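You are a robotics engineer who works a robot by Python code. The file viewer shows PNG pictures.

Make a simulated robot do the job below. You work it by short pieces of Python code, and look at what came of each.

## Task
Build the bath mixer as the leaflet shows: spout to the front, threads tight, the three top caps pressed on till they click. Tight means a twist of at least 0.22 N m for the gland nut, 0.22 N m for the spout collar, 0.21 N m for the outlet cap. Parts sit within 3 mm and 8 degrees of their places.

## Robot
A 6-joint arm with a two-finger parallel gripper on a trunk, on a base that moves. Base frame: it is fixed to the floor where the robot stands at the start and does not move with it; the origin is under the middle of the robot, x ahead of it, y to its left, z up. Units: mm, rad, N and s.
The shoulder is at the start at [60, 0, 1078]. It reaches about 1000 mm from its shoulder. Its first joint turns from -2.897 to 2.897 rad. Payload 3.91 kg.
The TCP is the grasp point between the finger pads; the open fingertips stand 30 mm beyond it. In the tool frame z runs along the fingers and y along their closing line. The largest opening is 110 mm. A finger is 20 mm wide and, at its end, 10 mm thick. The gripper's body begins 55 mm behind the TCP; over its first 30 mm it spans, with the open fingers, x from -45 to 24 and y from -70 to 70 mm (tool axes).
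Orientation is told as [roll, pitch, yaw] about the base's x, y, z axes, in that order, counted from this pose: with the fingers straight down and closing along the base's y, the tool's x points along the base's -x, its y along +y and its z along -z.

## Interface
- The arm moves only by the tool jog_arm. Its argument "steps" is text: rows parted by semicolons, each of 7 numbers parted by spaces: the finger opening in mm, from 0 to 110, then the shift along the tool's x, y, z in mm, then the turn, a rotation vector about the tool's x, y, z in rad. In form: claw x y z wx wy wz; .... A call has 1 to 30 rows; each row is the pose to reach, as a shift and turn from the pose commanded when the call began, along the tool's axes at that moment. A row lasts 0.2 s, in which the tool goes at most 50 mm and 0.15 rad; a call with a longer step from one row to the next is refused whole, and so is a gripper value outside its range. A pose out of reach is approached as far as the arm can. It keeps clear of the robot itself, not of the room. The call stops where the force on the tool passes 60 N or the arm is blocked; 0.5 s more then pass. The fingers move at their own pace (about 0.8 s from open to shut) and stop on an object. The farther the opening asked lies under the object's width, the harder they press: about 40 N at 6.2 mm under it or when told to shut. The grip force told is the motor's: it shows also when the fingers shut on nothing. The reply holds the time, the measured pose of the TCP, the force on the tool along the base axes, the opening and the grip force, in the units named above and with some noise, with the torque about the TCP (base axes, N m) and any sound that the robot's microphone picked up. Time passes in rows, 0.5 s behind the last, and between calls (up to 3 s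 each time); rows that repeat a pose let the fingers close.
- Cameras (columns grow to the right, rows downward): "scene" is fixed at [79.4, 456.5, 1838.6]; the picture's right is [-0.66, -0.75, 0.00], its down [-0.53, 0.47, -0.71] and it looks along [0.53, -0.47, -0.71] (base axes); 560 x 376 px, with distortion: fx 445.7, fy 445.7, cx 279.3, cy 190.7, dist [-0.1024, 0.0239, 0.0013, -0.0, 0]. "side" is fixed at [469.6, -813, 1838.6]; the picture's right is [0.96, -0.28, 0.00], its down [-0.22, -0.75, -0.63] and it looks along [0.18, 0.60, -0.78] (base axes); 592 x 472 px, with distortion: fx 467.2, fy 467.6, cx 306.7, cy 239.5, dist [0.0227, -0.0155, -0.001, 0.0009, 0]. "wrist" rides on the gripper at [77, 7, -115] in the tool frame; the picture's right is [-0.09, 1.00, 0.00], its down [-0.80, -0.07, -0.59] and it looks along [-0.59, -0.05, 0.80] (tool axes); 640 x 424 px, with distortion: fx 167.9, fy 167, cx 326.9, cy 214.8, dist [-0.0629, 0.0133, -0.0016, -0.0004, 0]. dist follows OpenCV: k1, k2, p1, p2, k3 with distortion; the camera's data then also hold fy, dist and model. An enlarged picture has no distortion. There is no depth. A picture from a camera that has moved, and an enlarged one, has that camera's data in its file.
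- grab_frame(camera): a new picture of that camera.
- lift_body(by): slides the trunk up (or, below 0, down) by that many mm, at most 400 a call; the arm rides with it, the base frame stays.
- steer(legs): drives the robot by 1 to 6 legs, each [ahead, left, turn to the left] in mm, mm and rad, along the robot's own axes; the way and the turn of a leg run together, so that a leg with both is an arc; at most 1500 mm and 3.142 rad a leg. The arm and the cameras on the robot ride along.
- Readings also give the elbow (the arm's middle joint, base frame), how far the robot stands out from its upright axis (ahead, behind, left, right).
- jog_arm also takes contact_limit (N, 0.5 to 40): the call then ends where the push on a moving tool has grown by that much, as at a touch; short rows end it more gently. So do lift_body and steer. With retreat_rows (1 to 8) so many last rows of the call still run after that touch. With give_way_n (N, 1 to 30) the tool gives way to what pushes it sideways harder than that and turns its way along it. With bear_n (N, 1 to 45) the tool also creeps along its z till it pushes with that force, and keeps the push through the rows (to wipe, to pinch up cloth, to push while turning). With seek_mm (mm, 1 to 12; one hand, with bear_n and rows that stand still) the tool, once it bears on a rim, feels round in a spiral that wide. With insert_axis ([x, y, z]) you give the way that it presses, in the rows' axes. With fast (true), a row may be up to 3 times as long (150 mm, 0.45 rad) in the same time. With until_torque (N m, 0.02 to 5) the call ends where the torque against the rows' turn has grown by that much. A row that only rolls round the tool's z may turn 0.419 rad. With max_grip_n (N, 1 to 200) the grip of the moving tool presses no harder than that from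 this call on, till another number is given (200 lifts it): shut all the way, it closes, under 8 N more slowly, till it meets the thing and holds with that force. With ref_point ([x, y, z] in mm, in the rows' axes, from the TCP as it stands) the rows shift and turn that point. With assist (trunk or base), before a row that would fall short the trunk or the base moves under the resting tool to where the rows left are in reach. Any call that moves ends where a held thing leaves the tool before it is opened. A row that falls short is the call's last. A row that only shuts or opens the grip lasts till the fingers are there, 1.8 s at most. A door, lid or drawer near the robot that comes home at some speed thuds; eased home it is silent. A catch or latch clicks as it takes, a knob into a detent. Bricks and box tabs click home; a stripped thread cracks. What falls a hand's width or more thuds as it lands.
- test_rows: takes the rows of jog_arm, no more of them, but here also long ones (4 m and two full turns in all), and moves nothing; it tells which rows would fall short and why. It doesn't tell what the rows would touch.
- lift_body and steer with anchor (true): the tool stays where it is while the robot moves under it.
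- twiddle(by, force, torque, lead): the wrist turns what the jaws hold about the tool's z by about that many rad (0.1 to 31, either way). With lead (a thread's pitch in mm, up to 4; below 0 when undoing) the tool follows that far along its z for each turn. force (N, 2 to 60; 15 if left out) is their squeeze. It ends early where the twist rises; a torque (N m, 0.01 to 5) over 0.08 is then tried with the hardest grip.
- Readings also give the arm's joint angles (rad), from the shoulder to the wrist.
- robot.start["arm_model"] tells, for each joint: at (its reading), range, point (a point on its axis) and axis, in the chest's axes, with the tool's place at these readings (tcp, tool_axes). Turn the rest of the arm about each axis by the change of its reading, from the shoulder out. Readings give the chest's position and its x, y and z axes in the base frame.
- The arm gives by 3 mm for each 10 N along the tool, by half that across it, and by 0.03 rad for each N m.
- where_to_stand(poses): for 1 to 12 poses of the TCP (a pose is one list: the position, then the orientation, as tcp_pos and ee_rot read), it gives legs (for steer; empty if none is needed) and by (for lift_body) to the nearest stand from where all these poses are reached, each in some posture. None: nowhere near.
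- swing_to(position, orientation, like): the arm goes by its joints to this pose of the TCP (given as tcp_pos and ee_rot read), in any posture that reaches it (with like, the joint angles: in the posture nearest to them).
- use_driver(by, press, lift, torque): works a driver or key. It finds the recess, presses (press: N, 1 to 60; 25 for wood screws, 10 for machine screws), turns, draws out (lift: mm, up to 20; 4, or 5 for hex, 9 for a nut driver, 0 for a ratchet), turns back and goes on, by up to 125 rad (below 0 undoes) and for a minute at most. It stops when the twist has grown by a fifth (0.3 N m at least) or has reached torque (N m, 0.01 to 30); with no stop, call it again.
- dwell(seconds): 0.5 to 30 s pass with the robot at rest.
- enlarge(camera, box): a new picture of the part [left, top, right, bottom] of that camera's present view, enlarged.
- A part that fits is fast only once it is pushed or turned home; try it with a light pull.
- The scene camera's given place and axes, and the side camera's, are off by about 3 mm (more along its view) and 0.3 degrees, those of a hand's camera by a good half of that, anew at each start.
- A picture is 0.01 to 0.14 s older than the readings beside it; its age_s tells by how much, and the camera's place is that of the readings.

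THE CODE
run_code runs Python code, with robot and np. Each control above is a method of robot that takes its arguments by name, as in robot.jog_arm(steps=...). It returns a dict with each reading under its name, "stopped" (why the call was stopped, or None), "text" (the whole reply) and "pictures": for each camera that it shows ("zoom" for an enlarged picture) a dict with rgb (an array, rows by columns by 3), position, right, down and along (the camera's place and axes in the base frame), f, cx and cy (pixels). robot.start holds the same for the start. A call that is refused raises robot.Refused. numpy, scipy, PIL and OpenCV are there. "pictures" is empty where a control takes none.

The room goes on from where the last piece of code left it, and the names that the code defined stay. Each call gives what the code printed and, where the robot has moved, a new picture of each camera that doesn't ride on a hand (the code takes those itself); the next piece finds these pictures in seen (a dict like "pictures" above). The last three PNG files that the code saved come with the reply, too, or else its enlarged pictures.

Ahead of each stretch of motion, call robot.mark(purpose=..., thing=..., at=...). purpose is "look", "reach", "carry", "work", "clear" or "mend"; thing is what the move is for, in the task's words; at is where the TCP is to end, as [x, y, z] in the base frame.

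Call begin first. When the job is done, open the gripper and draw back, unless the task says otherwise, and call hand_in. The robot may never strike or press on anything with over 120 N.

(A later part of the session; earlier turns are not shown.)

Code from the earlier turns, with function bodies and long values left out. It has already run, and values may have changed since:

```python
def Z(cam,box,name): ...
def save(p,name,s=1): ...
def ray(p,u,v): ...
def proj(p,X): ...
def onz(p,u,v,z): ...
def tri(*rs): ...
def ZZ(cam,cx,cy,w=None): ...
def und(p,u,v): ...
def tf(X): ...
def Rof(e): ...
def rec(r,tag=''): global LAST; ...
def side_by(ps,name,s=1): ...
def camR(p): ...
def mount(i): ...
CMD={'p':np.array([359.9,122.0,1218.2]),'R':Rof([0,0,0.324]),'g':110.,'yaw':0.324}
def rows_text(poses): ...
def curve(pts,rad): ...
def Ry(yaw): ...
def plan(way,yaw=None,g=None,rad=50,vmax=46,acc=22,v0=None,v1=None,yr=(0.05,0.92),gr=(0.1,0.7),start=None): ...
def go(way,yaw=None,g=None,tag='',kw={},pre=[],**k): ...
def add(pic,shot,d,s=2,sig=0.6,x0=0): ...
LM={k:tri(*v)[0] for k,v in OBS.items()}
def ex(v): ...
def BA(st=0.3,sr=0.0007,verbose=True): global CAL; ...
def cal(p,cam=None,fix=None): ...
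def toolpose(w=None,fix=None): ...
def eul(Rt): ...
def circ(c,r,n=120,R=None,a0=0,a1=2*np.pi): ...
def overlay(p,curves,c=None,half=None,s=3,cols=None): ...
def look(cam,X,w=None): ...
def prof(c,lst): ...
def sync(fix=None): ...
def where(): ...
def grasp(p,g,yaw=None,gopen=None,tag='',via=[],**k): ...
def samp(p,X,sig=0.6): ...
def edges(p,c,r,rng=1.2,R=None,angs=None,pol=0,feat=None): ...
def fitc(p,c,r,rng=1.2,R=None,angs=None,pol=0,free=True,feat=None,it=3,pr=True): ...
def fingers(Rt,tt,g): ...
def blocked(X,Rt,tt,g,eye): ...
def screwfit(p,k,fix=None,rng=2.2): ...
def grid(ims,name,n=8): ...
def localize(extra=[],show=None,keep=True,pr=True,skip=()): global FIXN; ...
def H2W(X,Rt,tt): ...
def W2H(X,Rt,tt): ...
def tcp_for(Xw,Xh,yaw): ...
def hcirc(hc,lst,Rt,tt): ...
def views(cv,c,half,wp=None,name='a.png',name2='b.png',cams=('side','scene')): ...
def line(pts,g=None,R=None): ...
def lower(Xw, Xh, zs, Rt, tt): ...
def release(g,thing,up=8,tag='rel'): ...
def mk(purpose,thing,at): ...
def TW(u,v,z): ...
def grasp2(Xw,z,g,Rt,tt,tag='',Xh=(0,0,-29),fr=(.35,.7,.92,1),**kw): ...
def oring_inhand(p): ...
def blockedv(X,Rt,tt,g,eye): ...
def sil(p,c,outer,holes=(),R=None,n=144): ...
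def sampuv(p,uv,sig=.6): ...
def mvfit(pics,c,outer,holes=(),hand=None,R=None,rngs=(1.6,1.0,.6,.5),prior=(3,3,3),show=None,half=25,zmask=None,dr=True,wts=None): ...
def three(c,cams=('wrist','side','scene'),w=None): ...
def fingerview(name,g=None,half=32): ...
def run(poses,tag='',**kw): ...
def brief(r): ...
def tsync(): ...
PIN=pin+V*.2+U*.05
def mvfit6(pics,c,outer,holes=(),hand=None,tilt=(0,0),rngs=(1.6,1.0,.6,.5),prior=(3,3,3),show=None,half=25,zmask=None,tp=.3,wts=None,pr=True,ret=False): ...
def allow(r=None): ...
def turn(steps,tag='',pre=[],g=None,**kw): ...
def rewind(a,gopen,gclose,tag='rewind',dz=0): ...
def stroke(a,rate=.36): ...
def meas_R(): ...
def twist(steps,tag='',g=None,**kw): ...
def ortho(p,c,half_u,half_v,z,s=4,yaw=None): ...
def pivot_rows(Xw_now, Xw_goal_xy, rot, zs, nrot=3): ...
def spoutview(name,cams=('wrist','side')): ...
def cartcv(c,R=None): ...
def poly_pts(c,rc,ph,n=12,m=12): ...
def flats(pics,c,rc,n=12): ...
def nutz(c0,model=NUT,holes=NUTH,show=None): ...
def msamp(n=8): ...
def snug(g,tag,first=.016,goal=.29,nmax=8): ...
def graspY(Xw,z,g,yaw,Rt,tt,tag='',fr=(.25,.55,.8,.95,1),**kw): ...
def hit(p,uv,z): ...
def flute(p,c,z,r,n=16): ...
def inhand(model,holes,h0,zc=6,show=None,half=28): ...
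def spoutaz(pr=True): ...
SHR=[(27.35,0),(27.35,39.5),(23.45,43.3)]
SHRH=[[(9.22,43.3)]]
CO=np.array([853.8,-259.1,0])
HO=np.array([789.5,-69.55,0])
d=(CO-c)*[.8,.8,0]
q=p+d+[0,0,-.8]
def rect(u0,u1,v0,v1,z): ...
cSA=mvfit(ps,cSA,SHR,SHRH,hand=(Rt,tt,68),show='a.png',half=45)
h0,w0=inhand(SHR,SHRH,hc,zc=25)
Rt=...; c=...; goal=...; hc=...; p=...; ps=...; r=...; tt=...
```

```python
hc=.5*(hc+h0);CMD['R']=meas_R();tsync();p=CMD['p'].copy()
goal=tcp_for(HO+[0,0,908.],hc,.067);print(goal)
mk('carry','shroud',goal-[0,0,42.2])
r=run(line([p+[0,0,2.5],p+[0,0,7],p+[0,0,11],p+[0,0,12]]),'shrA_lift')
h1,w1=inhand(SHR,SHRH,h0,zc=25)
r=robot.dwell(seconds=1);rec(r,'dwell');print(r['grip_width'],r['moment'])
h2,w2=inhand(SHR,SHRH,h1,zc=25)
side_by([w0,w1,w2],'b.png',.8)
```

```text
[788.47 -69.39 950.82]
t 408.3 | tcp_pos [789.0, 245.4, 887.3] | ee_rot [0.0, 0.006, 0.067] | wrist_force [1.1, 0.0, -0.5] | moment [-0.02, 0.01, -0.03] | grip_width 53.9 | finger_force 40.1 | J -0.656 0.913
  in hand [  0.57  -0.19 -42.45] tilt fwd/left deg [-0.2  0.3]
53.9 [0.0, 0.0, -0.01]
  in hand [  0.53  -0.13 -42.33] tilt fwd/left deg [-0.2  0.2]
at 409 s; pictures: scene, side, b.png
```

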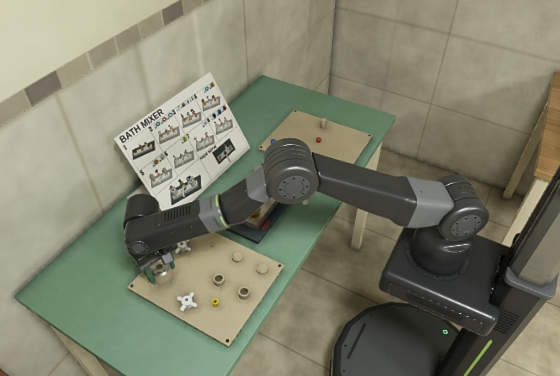

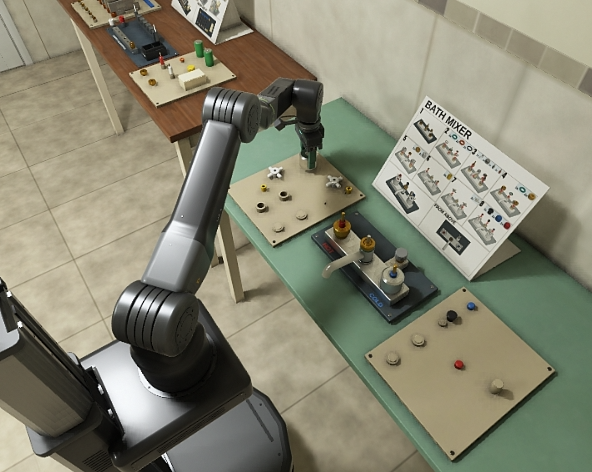

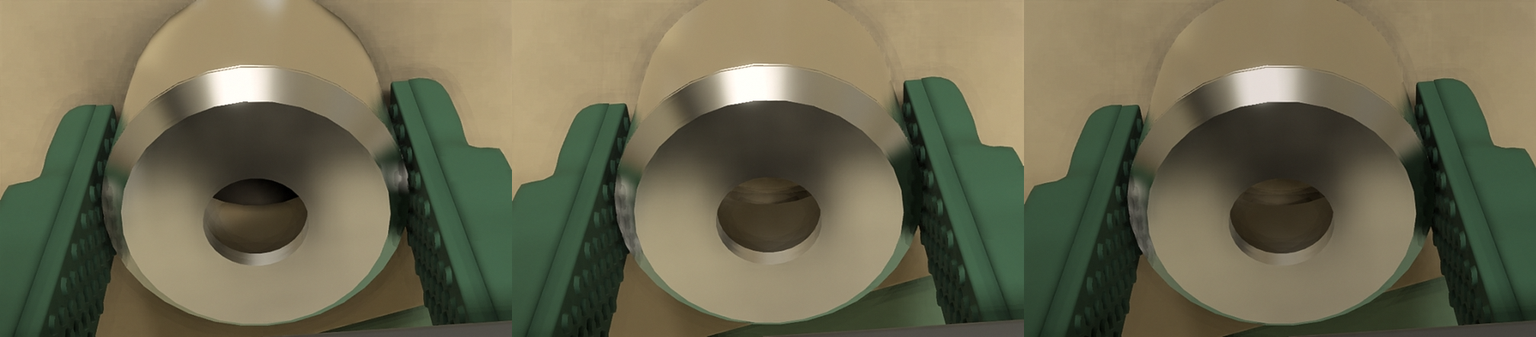

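```python
hc=np.array([.6,-.15,-42.4]);p=CMD['p'].copy()
goal=tcp_for(HO+[0,0,908.],hc,.067)
r=go([p+[0,0,45],[790,20,1014],[goal[0],goal[1],1016],goal],yaw=.067,rad=[40,45,30],v0=12,v1=9,tag='shrA_hot')
Rt,tt=localize()
cN=H2W(hc,Rt,tt);print(cN)
if not r['stopped']:
    ps=three(cN+[0,0,22])
    c,tl=mvfit6(ps,cN,SHR,SHRH,hand=(Rt,tt,LAST['grip_width']),show='a.png',half=48)
    hc=W2H(c,Rt,tt);print(hc);inhand(SHR,SHRH,hc,zc=25)
```

```text
rows 14
t 412.4 | tcp_pos [789.1, -70.4, 949.7] | ee_rot [0.0, -0.003, 0.066] | wrist_force [0.2, 0.0, -1.7] | moment [0.01, 0.0, 0.01] | grip_width 53.9 | finger_force 39.9 | J -0.309 0.569
  rej L2 [5.17 0.55 3.11]
loc ['scrHF', 'scrCF', 'R1'] res [ 0.1 -0.  -0.8 -0.1  0.5  0. ] fix [ 0.07  0.05 -0.81 -1.01  3.38  1.97]
true TCP [788.54 -70.71 950.34] eul [ 1.5 -4.3 66. ] err vs cmd [-0.35 -1.27 -0.06]
[789.33 -70.74 907.94]
  mv6 c [789.52 -70.78 907.1 ] tilt about U,V deg [-0.4  0. ] inl 0.44 score 0.480
[  0.78  -0.2  -43.24]
  in hand [  0.61  -0.19 -42.46] tilt fwd/left deg [-0.1 -0.3]
at 412 s; pictures: scene, side, a.png
```

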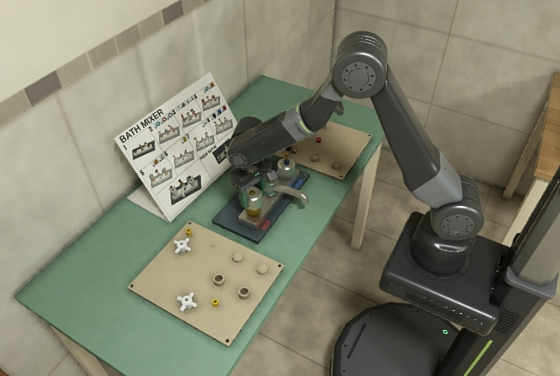

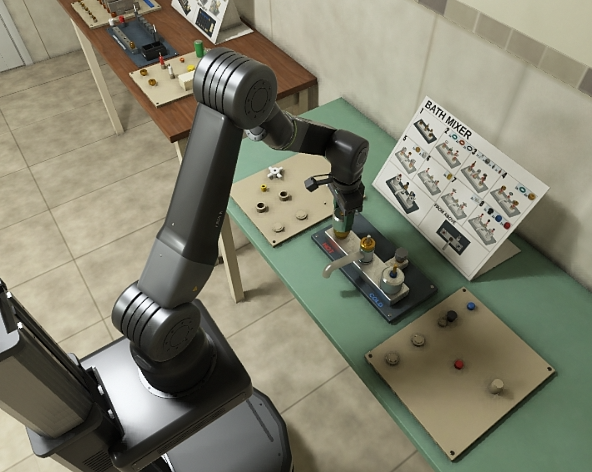

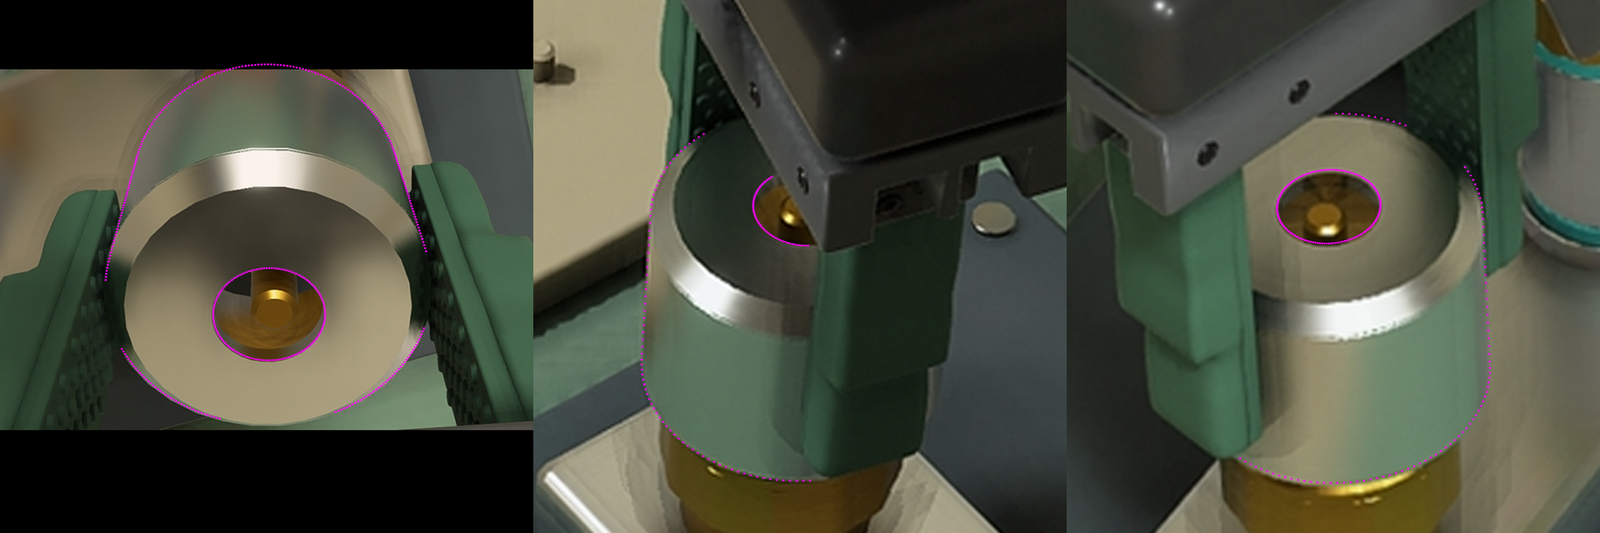

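```python
hc=np.array([.68,-.2,-42.7]);tsync();z0=tt[2]
cN=H2W(hc,Rt,tt);tg=cN+(HO-cN)*.8
zs=[z0-d for d in (.8,2.6,5,7.5,11,16,21,25,28,31,35,38.5,40.8,42.2,43.3,44.3)]
r=run(lower(tg,hc,zs,Rt,tt),'shrA_set',contact_limit=5)
Rt,tt=localize()
cN=H2W(hc,Rt,tt);print(cN)
ps=three(cN+[0,0,22])
c,tl=mvfit6(ps,cN,SHR,SHRH,hand=(Rt,tt,LAST['grip_width']),show='a.png',half=48)
if c[2]<867 and np.hypot(*(c-HO)[:2])<1.5:
    tsync();release(66,'shroud',up=10)
    Rt,tt=localize()
    ps=three(c+[0,0,22])
    c,tl=mvfit6(ps,c,SHR,SHRH,hand=(Rt,tt,LAST['grip_width']),show='a.png',half=48)
    out=[]
    for k in ('slvA','slvB'):
        out+=[overlay(q,[circ(LM[k],8),circ(LM[k]-[0,0,15.8],8),circ(LM[k],4.3)],LM[k]-[0,0,8],24) for q in three(LM[k]-[0,0,8],cams=('side','scene'))]
    side_by(out,'b.png',.5)
```

```text
xy corr [0.07 0.99]
t 416.1 | tcp_pos [788.8, -68.1, 909.8] | ee_rot [0.0, -0.003, 0.066] | wrist_force [0.9, -0.2, -0.7] | moment [0.01, 0.01, -0.02] | grip_width 53.9 | finger_force 39.9 | J -0.311 0.569
   >> stopped in row 16: the force on the tool changed by as much as was asked; the commanded pose now lies on the row's line, as far along as the tool got
loc ['scrHF', 'scrCF', 'R1', 'L2'] res [ 0.6  0.1 -2.  -0.3  0.5  0.3 -0.1 -0.2] fix [ 0.49  0.27 -0.44 -2.5  -1.64  0.03]
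true TCP [789.14 -68.45 908.17] eul [-1.7 -7.4 65.9] err vs cmd [0.53 1.27 2.13]
[790.15 -68.65 865.47]
  mv6 c [790.15 -68.59 865.86] tilt about U,V deg [-0.2 -0.5] inl 0.57 score 0.424
t 417.7 | tcp_pos [789.6, -68.2, 917.9] | ee_rot [0.0, -0.001, 0.066] | wrist_force [0.1, -0.3, 0.2] | moment [-0.01, 0.0, 0.0] | grip_width 65.7 | finger_force 0.0 | J -0.311 0.569
loc ['scrHF', 'scrCF', 'R1', 'L2'] res [ 0.4 -0.  -2.5 -0.3  0.6  0.4 -0.1 -0.1] fix [ 0.65 -0.84 -1.01 -3.33 -0.49 -1.24]
true TCP [789.52 -68.55 917.98] eul [-2.4 -5.8 65.9] err vs cmd [ 0.38 -0.1  -0.19]
  mv6 c [789.91 -69.25 865.5 ] tilt about U,V deg [-0.1  0. ] inl 0.66 score 0.433
at 418 s; pictures: scene, side, a.png, b.png
```

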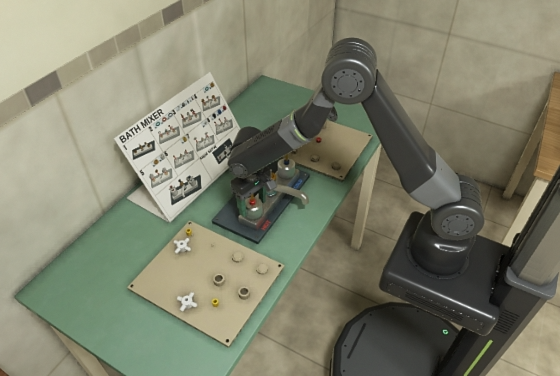

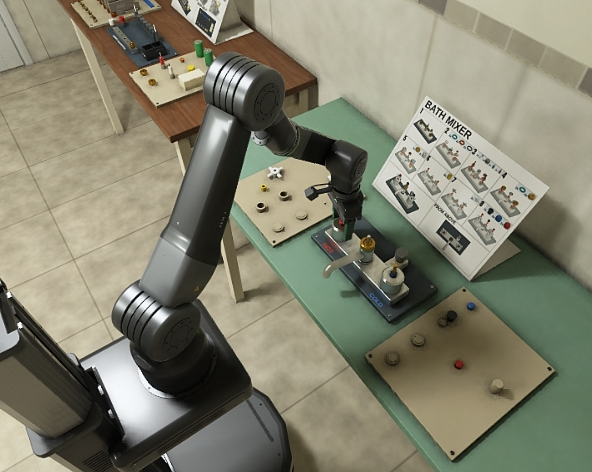

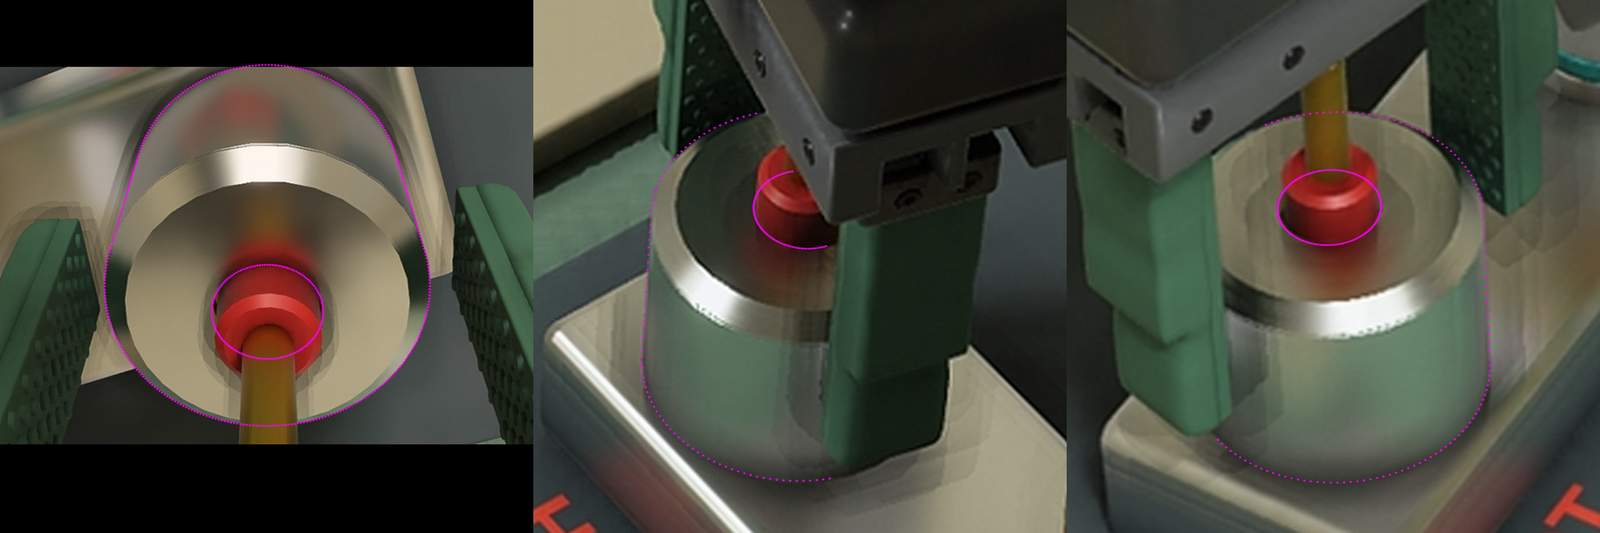

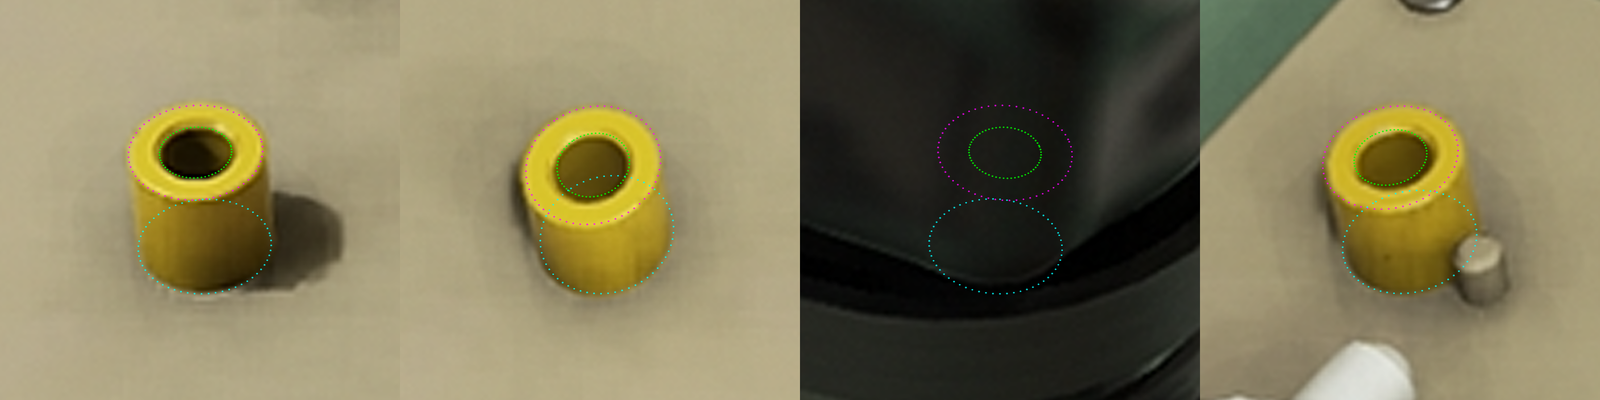

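```python
SLV=[(8.2,0),(8.2,15.3),(7.7,15.8)];SLVH=[[(4.3,15.2)]]
ps=three(LM['slvA']-[0,0,8],cams=('side','scene'))
cVA=mvfit(ps,LM['slvA']-[0,0,15.8],SLV,[],half=16,show='c.png')
psB=three(LM['slvB']-[0,0,8],cams=('scene',))
cVB=mvfit(psB,LM['slvB']-[0,0,15.8],SLV,[],prior=(3,3,.05))
ims=[]
for k,cams in (('hdlA',('side','scene')),('hdlB',('scene',))):
    for q in three(LM[k]-[0,0,8],cams=cams):
        im=ortho(q,LM[k],62,62,845,s=5).copy();ims.append(im)
side_by(ims,'a.png',.85)
side_by([overlay(q,[],LM['hdlA']-[0,0,8],36) for q in three(LM['hdlA']-[0,0,8],cams=('side','scene'))],'b.png')
```

```text
mv c [632.92 185.23 831.49] dr -0.29 inl 0.62
  mv c [874.66 105.72 831.76] dr -0.51 inl 0.56
at 418 s; pictures: c.png, a.png, b.png
```

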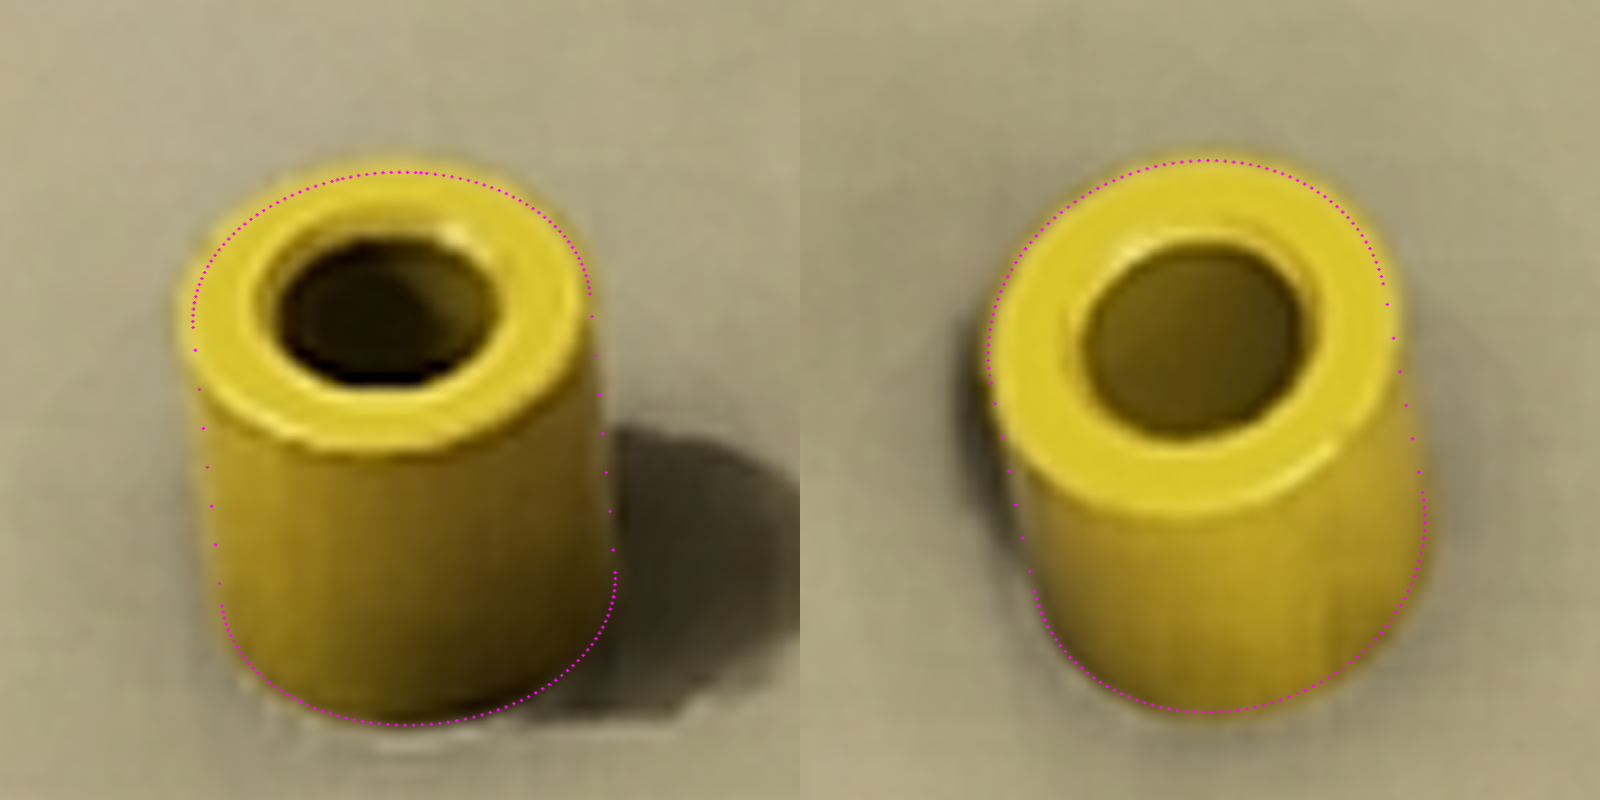

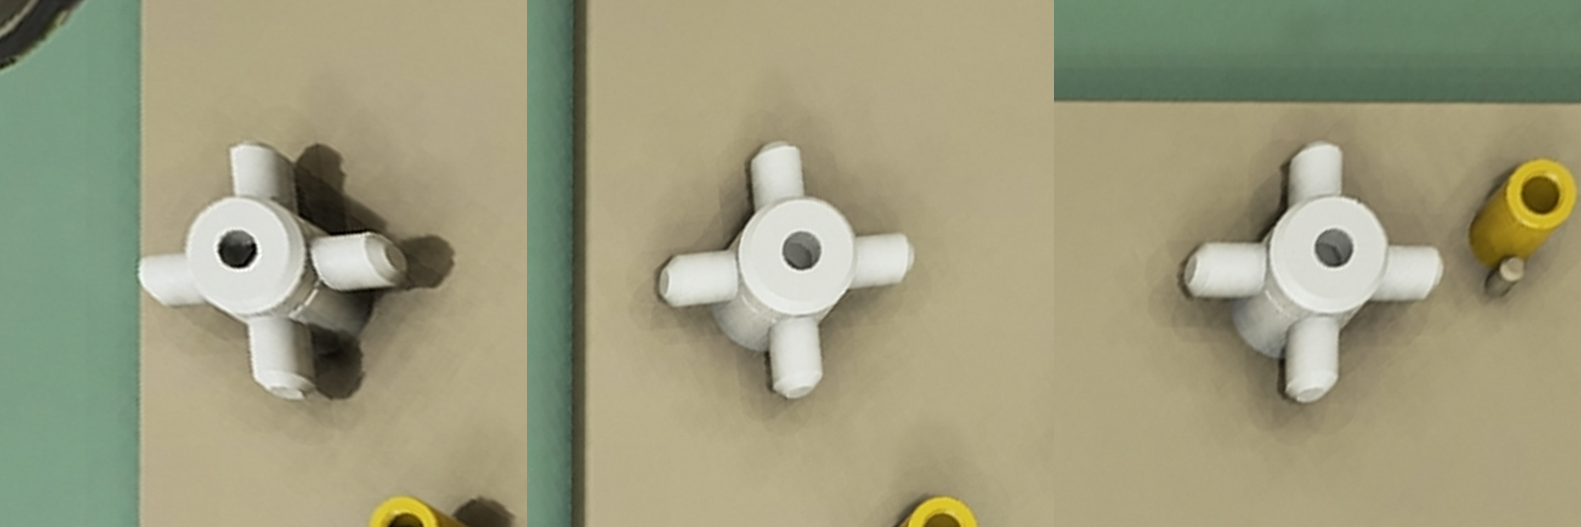

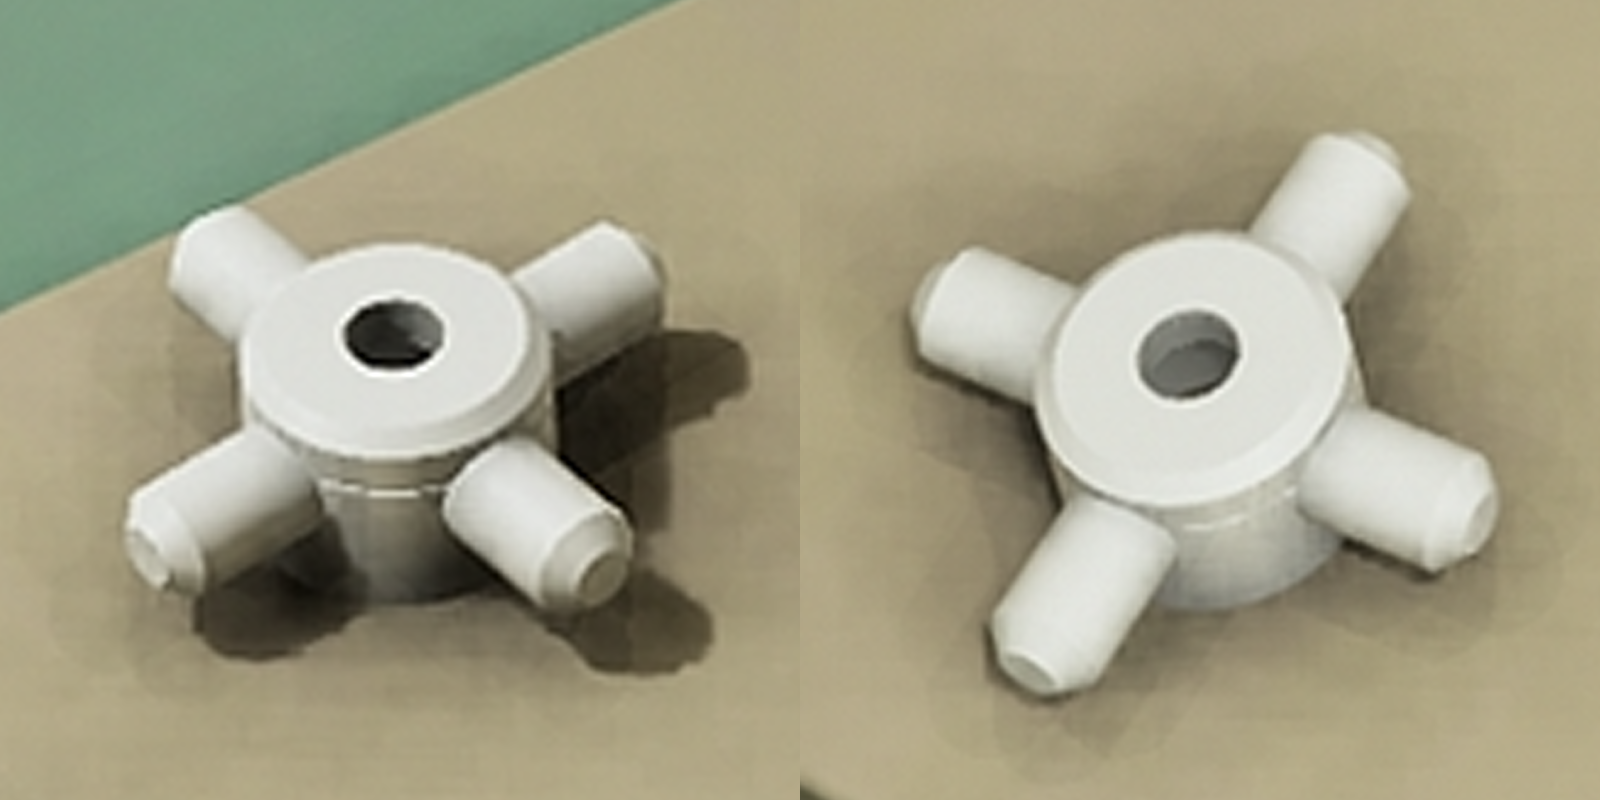

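```python
SLV=[(8.2,0),(8.2,15.5),(7.8,15.9)];SLVH=[[(4.4,15.3)]]
CMD['R']=meas_R();CMD['yaw']=eul(CMD['R'])[2];tsync();print(eul(CMD['R']))
p=CMD['p'].copy();goal=np.array([cVB[0],cVB[1],886.])
mk('reach','sleeve',[cVB[0],cVB[1],863.6])
r=go([p+[0,0,82],[goal[0],goal[1],975],goal],yaw=0.07,g=26,rad=[22,70],gr=(.25,.7),v1=14,tag='hov_slvB')
Rt,tt=localize()
ps=three(cVB+[0,0,8])
cVB=mvfit(ps,cVB,SLV,SLVH,hand=(Rt,tt,26),show='a.png',half=32)
print(W2H(cVB,Rt,tt))
for q in ps[:1]: fitc(q,cVB+[0,0,15.3],4.4,rng=.5)
```

```text
[-0.   -0.    0.07]
rows 10
t 420.6 | tcp_pos [874.3, 108.2, 886.3] | ee_rot [0.002, 0.0, 0.074] | wrist_force [-0.5, -0.1, -0.5] | moment [-0.01, -0.01, 0.0] | grip_width 25.8 | finger_force 0.1 | J -0.44 0.691
  rej scrCB [4.65 0.62 0.12]
loc ['scrHB', 'L2', 'R2'] res [ 0.3  1.  -0.1 -0.4 -0.3 -0.7] fix [ 0.58 -0.06 -1.14  0.58 -0.31  0.15]
true TCP [874.75 106.75 886.2 ] eul [ 1.1 -1.6 71.6] err vs cmd [0.09 1.02 0.2 ]
  mv c [874.87 105.27 831.32] dr -0.27 inl 0.55
[ -0.07  -1.54 -54.87]
  fit c [874.87 105.2  846.62] r 4.46 mad 0.015 inl 0.93
at 421 s; pictures: scene, side, a.png
```

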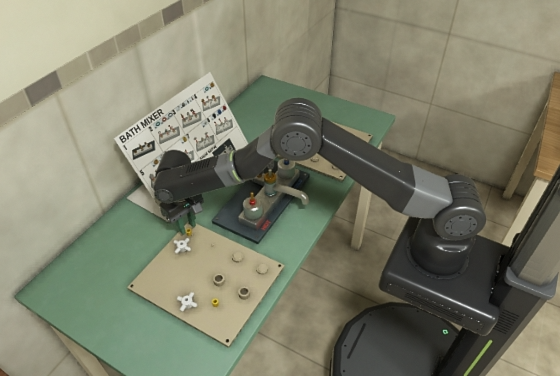

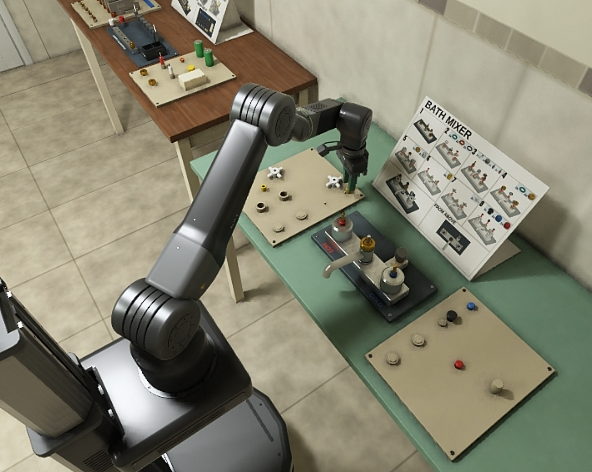

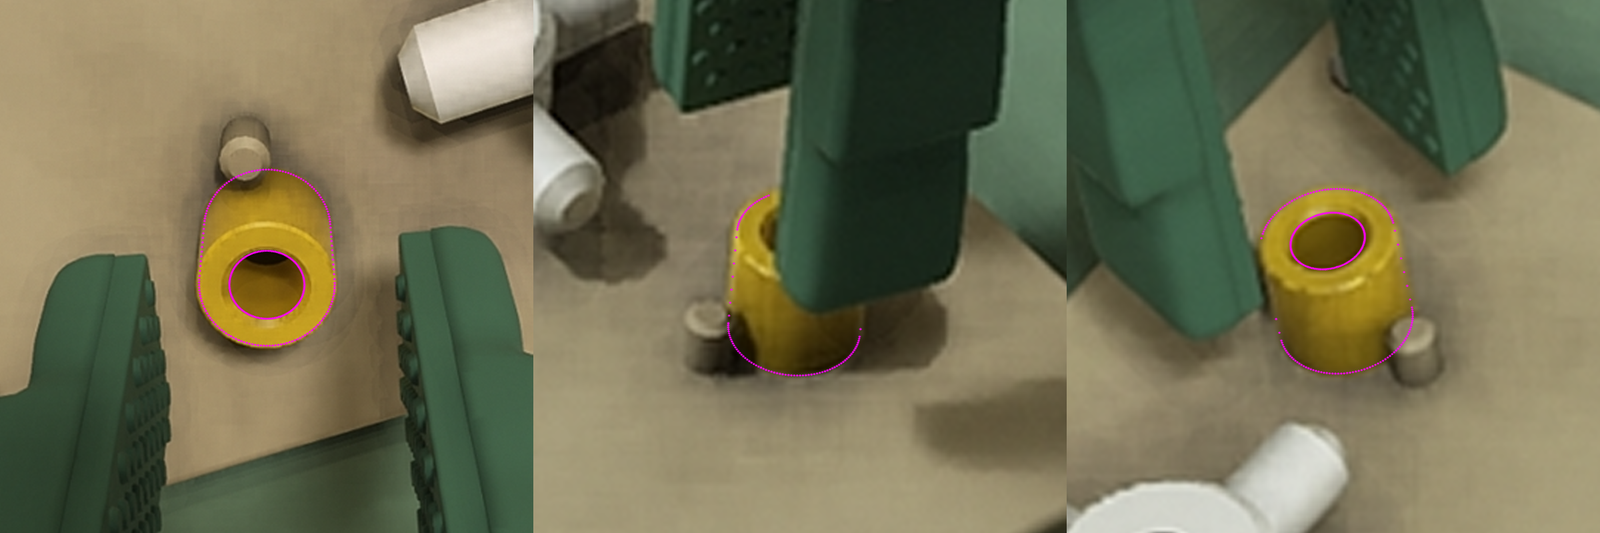

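```python
r=graspY(cVB+[0,.25,0],863.3,12.6,.0716,Rt,tt,'grasp_slvB')
Rt,tt=localize()
ps=three(cVB+[0,0,8])
c,tl=mvfit6(ps,cVB,SLV,SLVH,hand=(Rt,tt,LAST['grip_width']),show='a.png',half=22)
hc=W2H(c,Rt,tt);print(hc)
h0,w0=inhand(SLV,SLVH,hc,zc=8)
tsync();p=CMD['p'].copy()
mk('carry','sleeve',tcp_for(CO+[0,0,918.],hc,.07))
r=run(line([p+[0,0,2.5],p+[0,0,7],p+[0,0,11],p+[0,0,12]]),'slvB_lift')
h1,w1=inhand(SLV,SLVH,h0,zc=8,show='b.png',half=18)
```

```text
t 422.5 | tcp_pos [873.9, 104.2, 863.3] | ee_rot [0.0, 0.0, 0.071] | wrist_force [0.4, -0.2, 0.7] | moment [0.03, -0.01, -0.04] | grip_width 15.1 | finger_force 15.1 | J -0.438 0.689
loc ['scrHB', 'L2', 'scrCB', 'R2'] res [-0.2 -0.3  0.   0.   1.9  1.4 -4.  -1.3] fix [-0.06 -0.86 -0.91 -0.22  0.98  1.22]
true TCP [874.61 103.8  863.46] eul [-0.4 -0.6 72.2] err vs cmd [-0.26 -1.72  0.16]
  mv6 c [874.68 104.19 832.03] tilt about U,V deg [ 1.4 -0. ] inl 0.66 score 0.543
[  0.08   0.4  -31.43]
  in hand [  0.51   0.06 -31.71] tilt fwd/left deg [ 0.4 -0.7]
t 423.5 | tcp_pos [873.9, 103.7, 876.8] | ee_rot [0.0, 0.001, 0.074] | wrist_force [-0.3, -0.2, -0.2] | moment [0.01, -0.01, 0.0] | grip_width 15.0 | finger_force 15.4 | J -0.44 0.691
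  in hand [  0.5    0.12 -31.69] tilt fwd/left deg [ 0.8 -0.7]
at 424 s; pictures: scene, side, a.png, b.png
```

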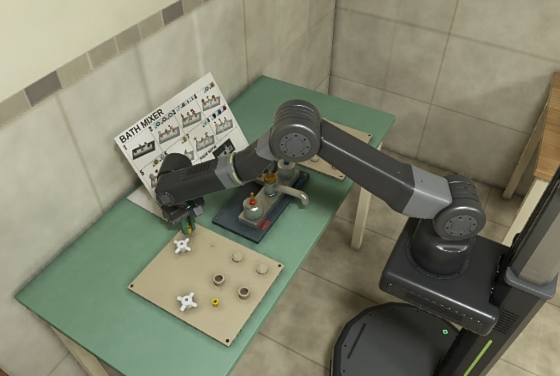

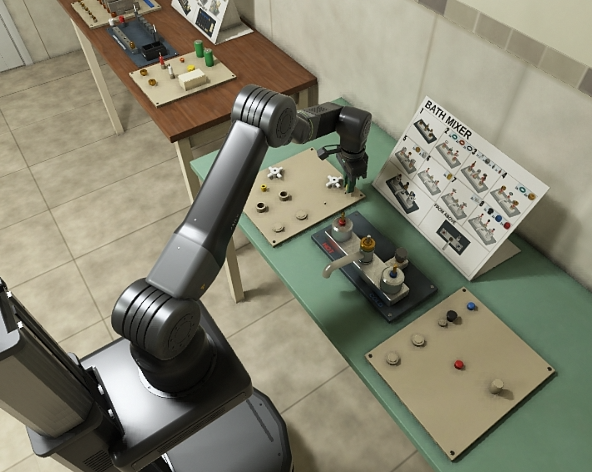

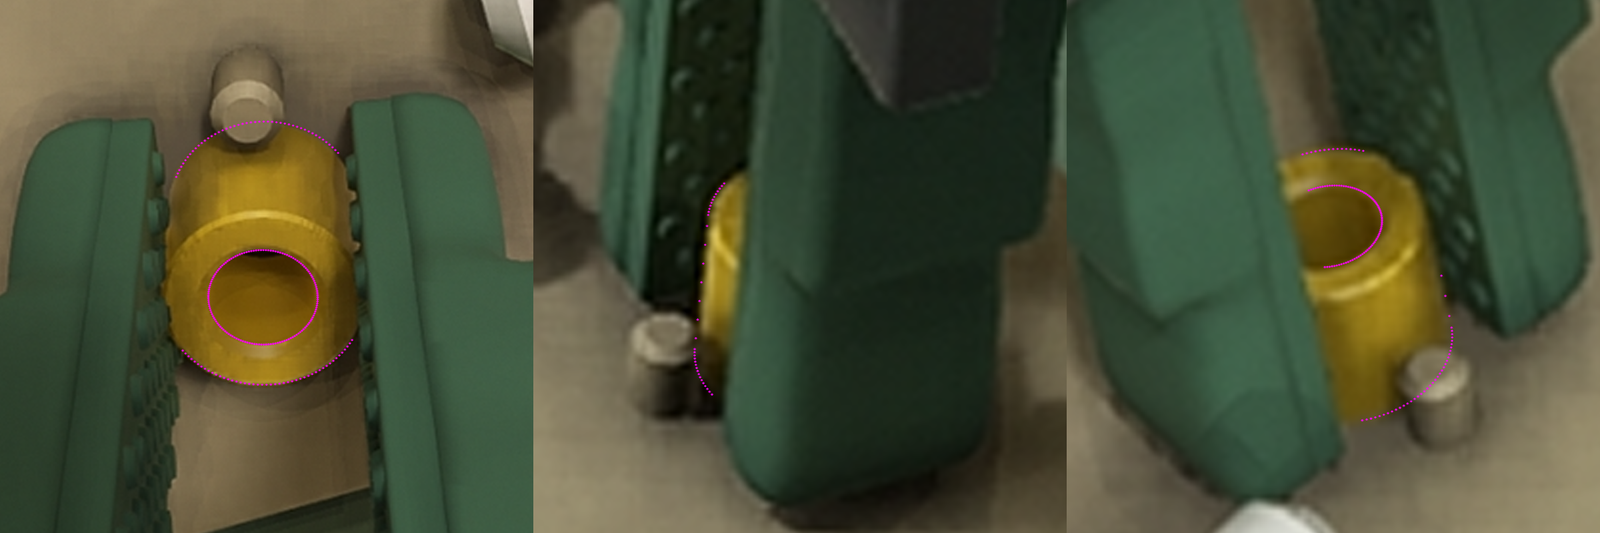

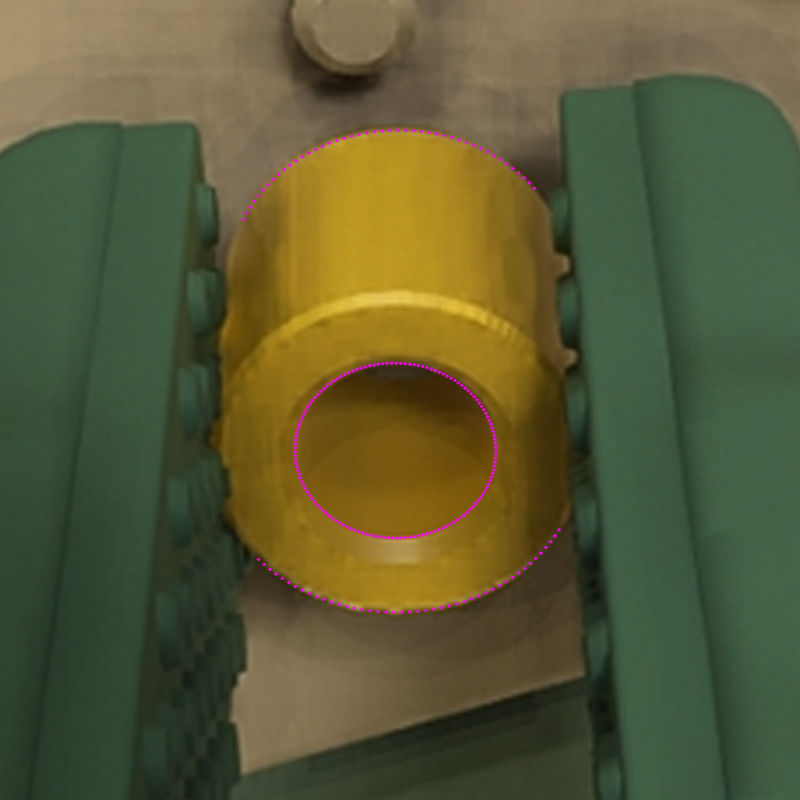

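```python
STM=[(3.9,-14),(3.9,-.9),(3.0,0)]
def stemfit(c0,cams=('side','scene'),show=None,hand=None,zm=-12):
    ps=three(np.array(c0)-[0,0,5],cams=cams)
    return mvfit(ps,c0,STM,[],hand=hand,zmask=lambda X:X[:,2]>zm,show=show,half=14,rngs=(1.2,.8,.5,.4))
SC=stemfit(CO+[0,0,949.2],show='b.png');SH=stemfit(HO+[0,0,949.2],show='c.png')
hc=np.array([.35,.15,-31.65]);p=CMD['p'].copy()
goal=tcp_for([SC[0],SC[1],954.],hc,.07);print(goal)
r=go([p+[0,0,45],[868,-20,1005],[goal[0],goal[1],1008],goal],yaw=.07,rad=[40,50,18],v0=14,v1=7,tag='slvB_cold')
Rt,tt=localize()
cN=H2W(hc,Rt,tt);print(cN,cN-SC)
if not r['stopped']:
    ps=three(cN+[0,0,0])
    c,tl=mvfit6(ps,cN,SLV,SLVH,hand=(Rt,tt,LAST['grip_width']))
    print(W2H(c,Rt,tt));inhand(SLV,SLVH,h1,zc=8)
    side_by([overlay(q,[circ(SC,3),circ(SC-[0,0,.9],3.9),circ(cN,8.2),circ(cN+[0,0,15.3],4.4)],cN,22) for q in ps],'a.png',.66)
```

```text
mv c [ 852.6  -259.7   950.63] dr -0.18 inl 0.60
  mv c [789.2  -69.21 949.7 ] dr 0.02 inl 0.52
[ 852.26 -259.88  985.65]
rows 15
t 427.6 | tcp_pos [852.8, -259.7, 985.9] | ee_rot [0.0, 0.001, 0.074] | wrist_force [1.0, -0.1, -0.8] | moment [0.02, -0.02, 0.01] | grip_width 15.0 | finger_force 15.1 | J 0.073 0.178
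loc ['scrCF', 'R1', 'scrHF', 'scrHB', 'L3', 'R4'] res [ 0.7  0.9 -1.  -2.1 -0.1  0.9 -1.8 -0.   2.7 -0.8  0.4  0.2] fix [ 0.18 -0.38 -0.94  0.18 -0.53 -0.36]
true TCP [ 852.53 -260.09  985.56] eul [ 0.   0.4 71.9] err vs cmd [ 0.26 -0.22 -0.09]
[ 852.85 -259.92  953.91] [ 0.25 -0.22  3.28]
  mv6 c [ 853.19 -260.36  953.27] tilt about U,V deg [-1.2  0.2] inl 0.76 score 0.580
[  0.65  -0.32 -32.28]
  in hand [  0.7   -0.02 -32.43] tilt fwd/left deg [0. 0.]
at 428 s; pictures: scene, side, b.png, c.png, a.png
```

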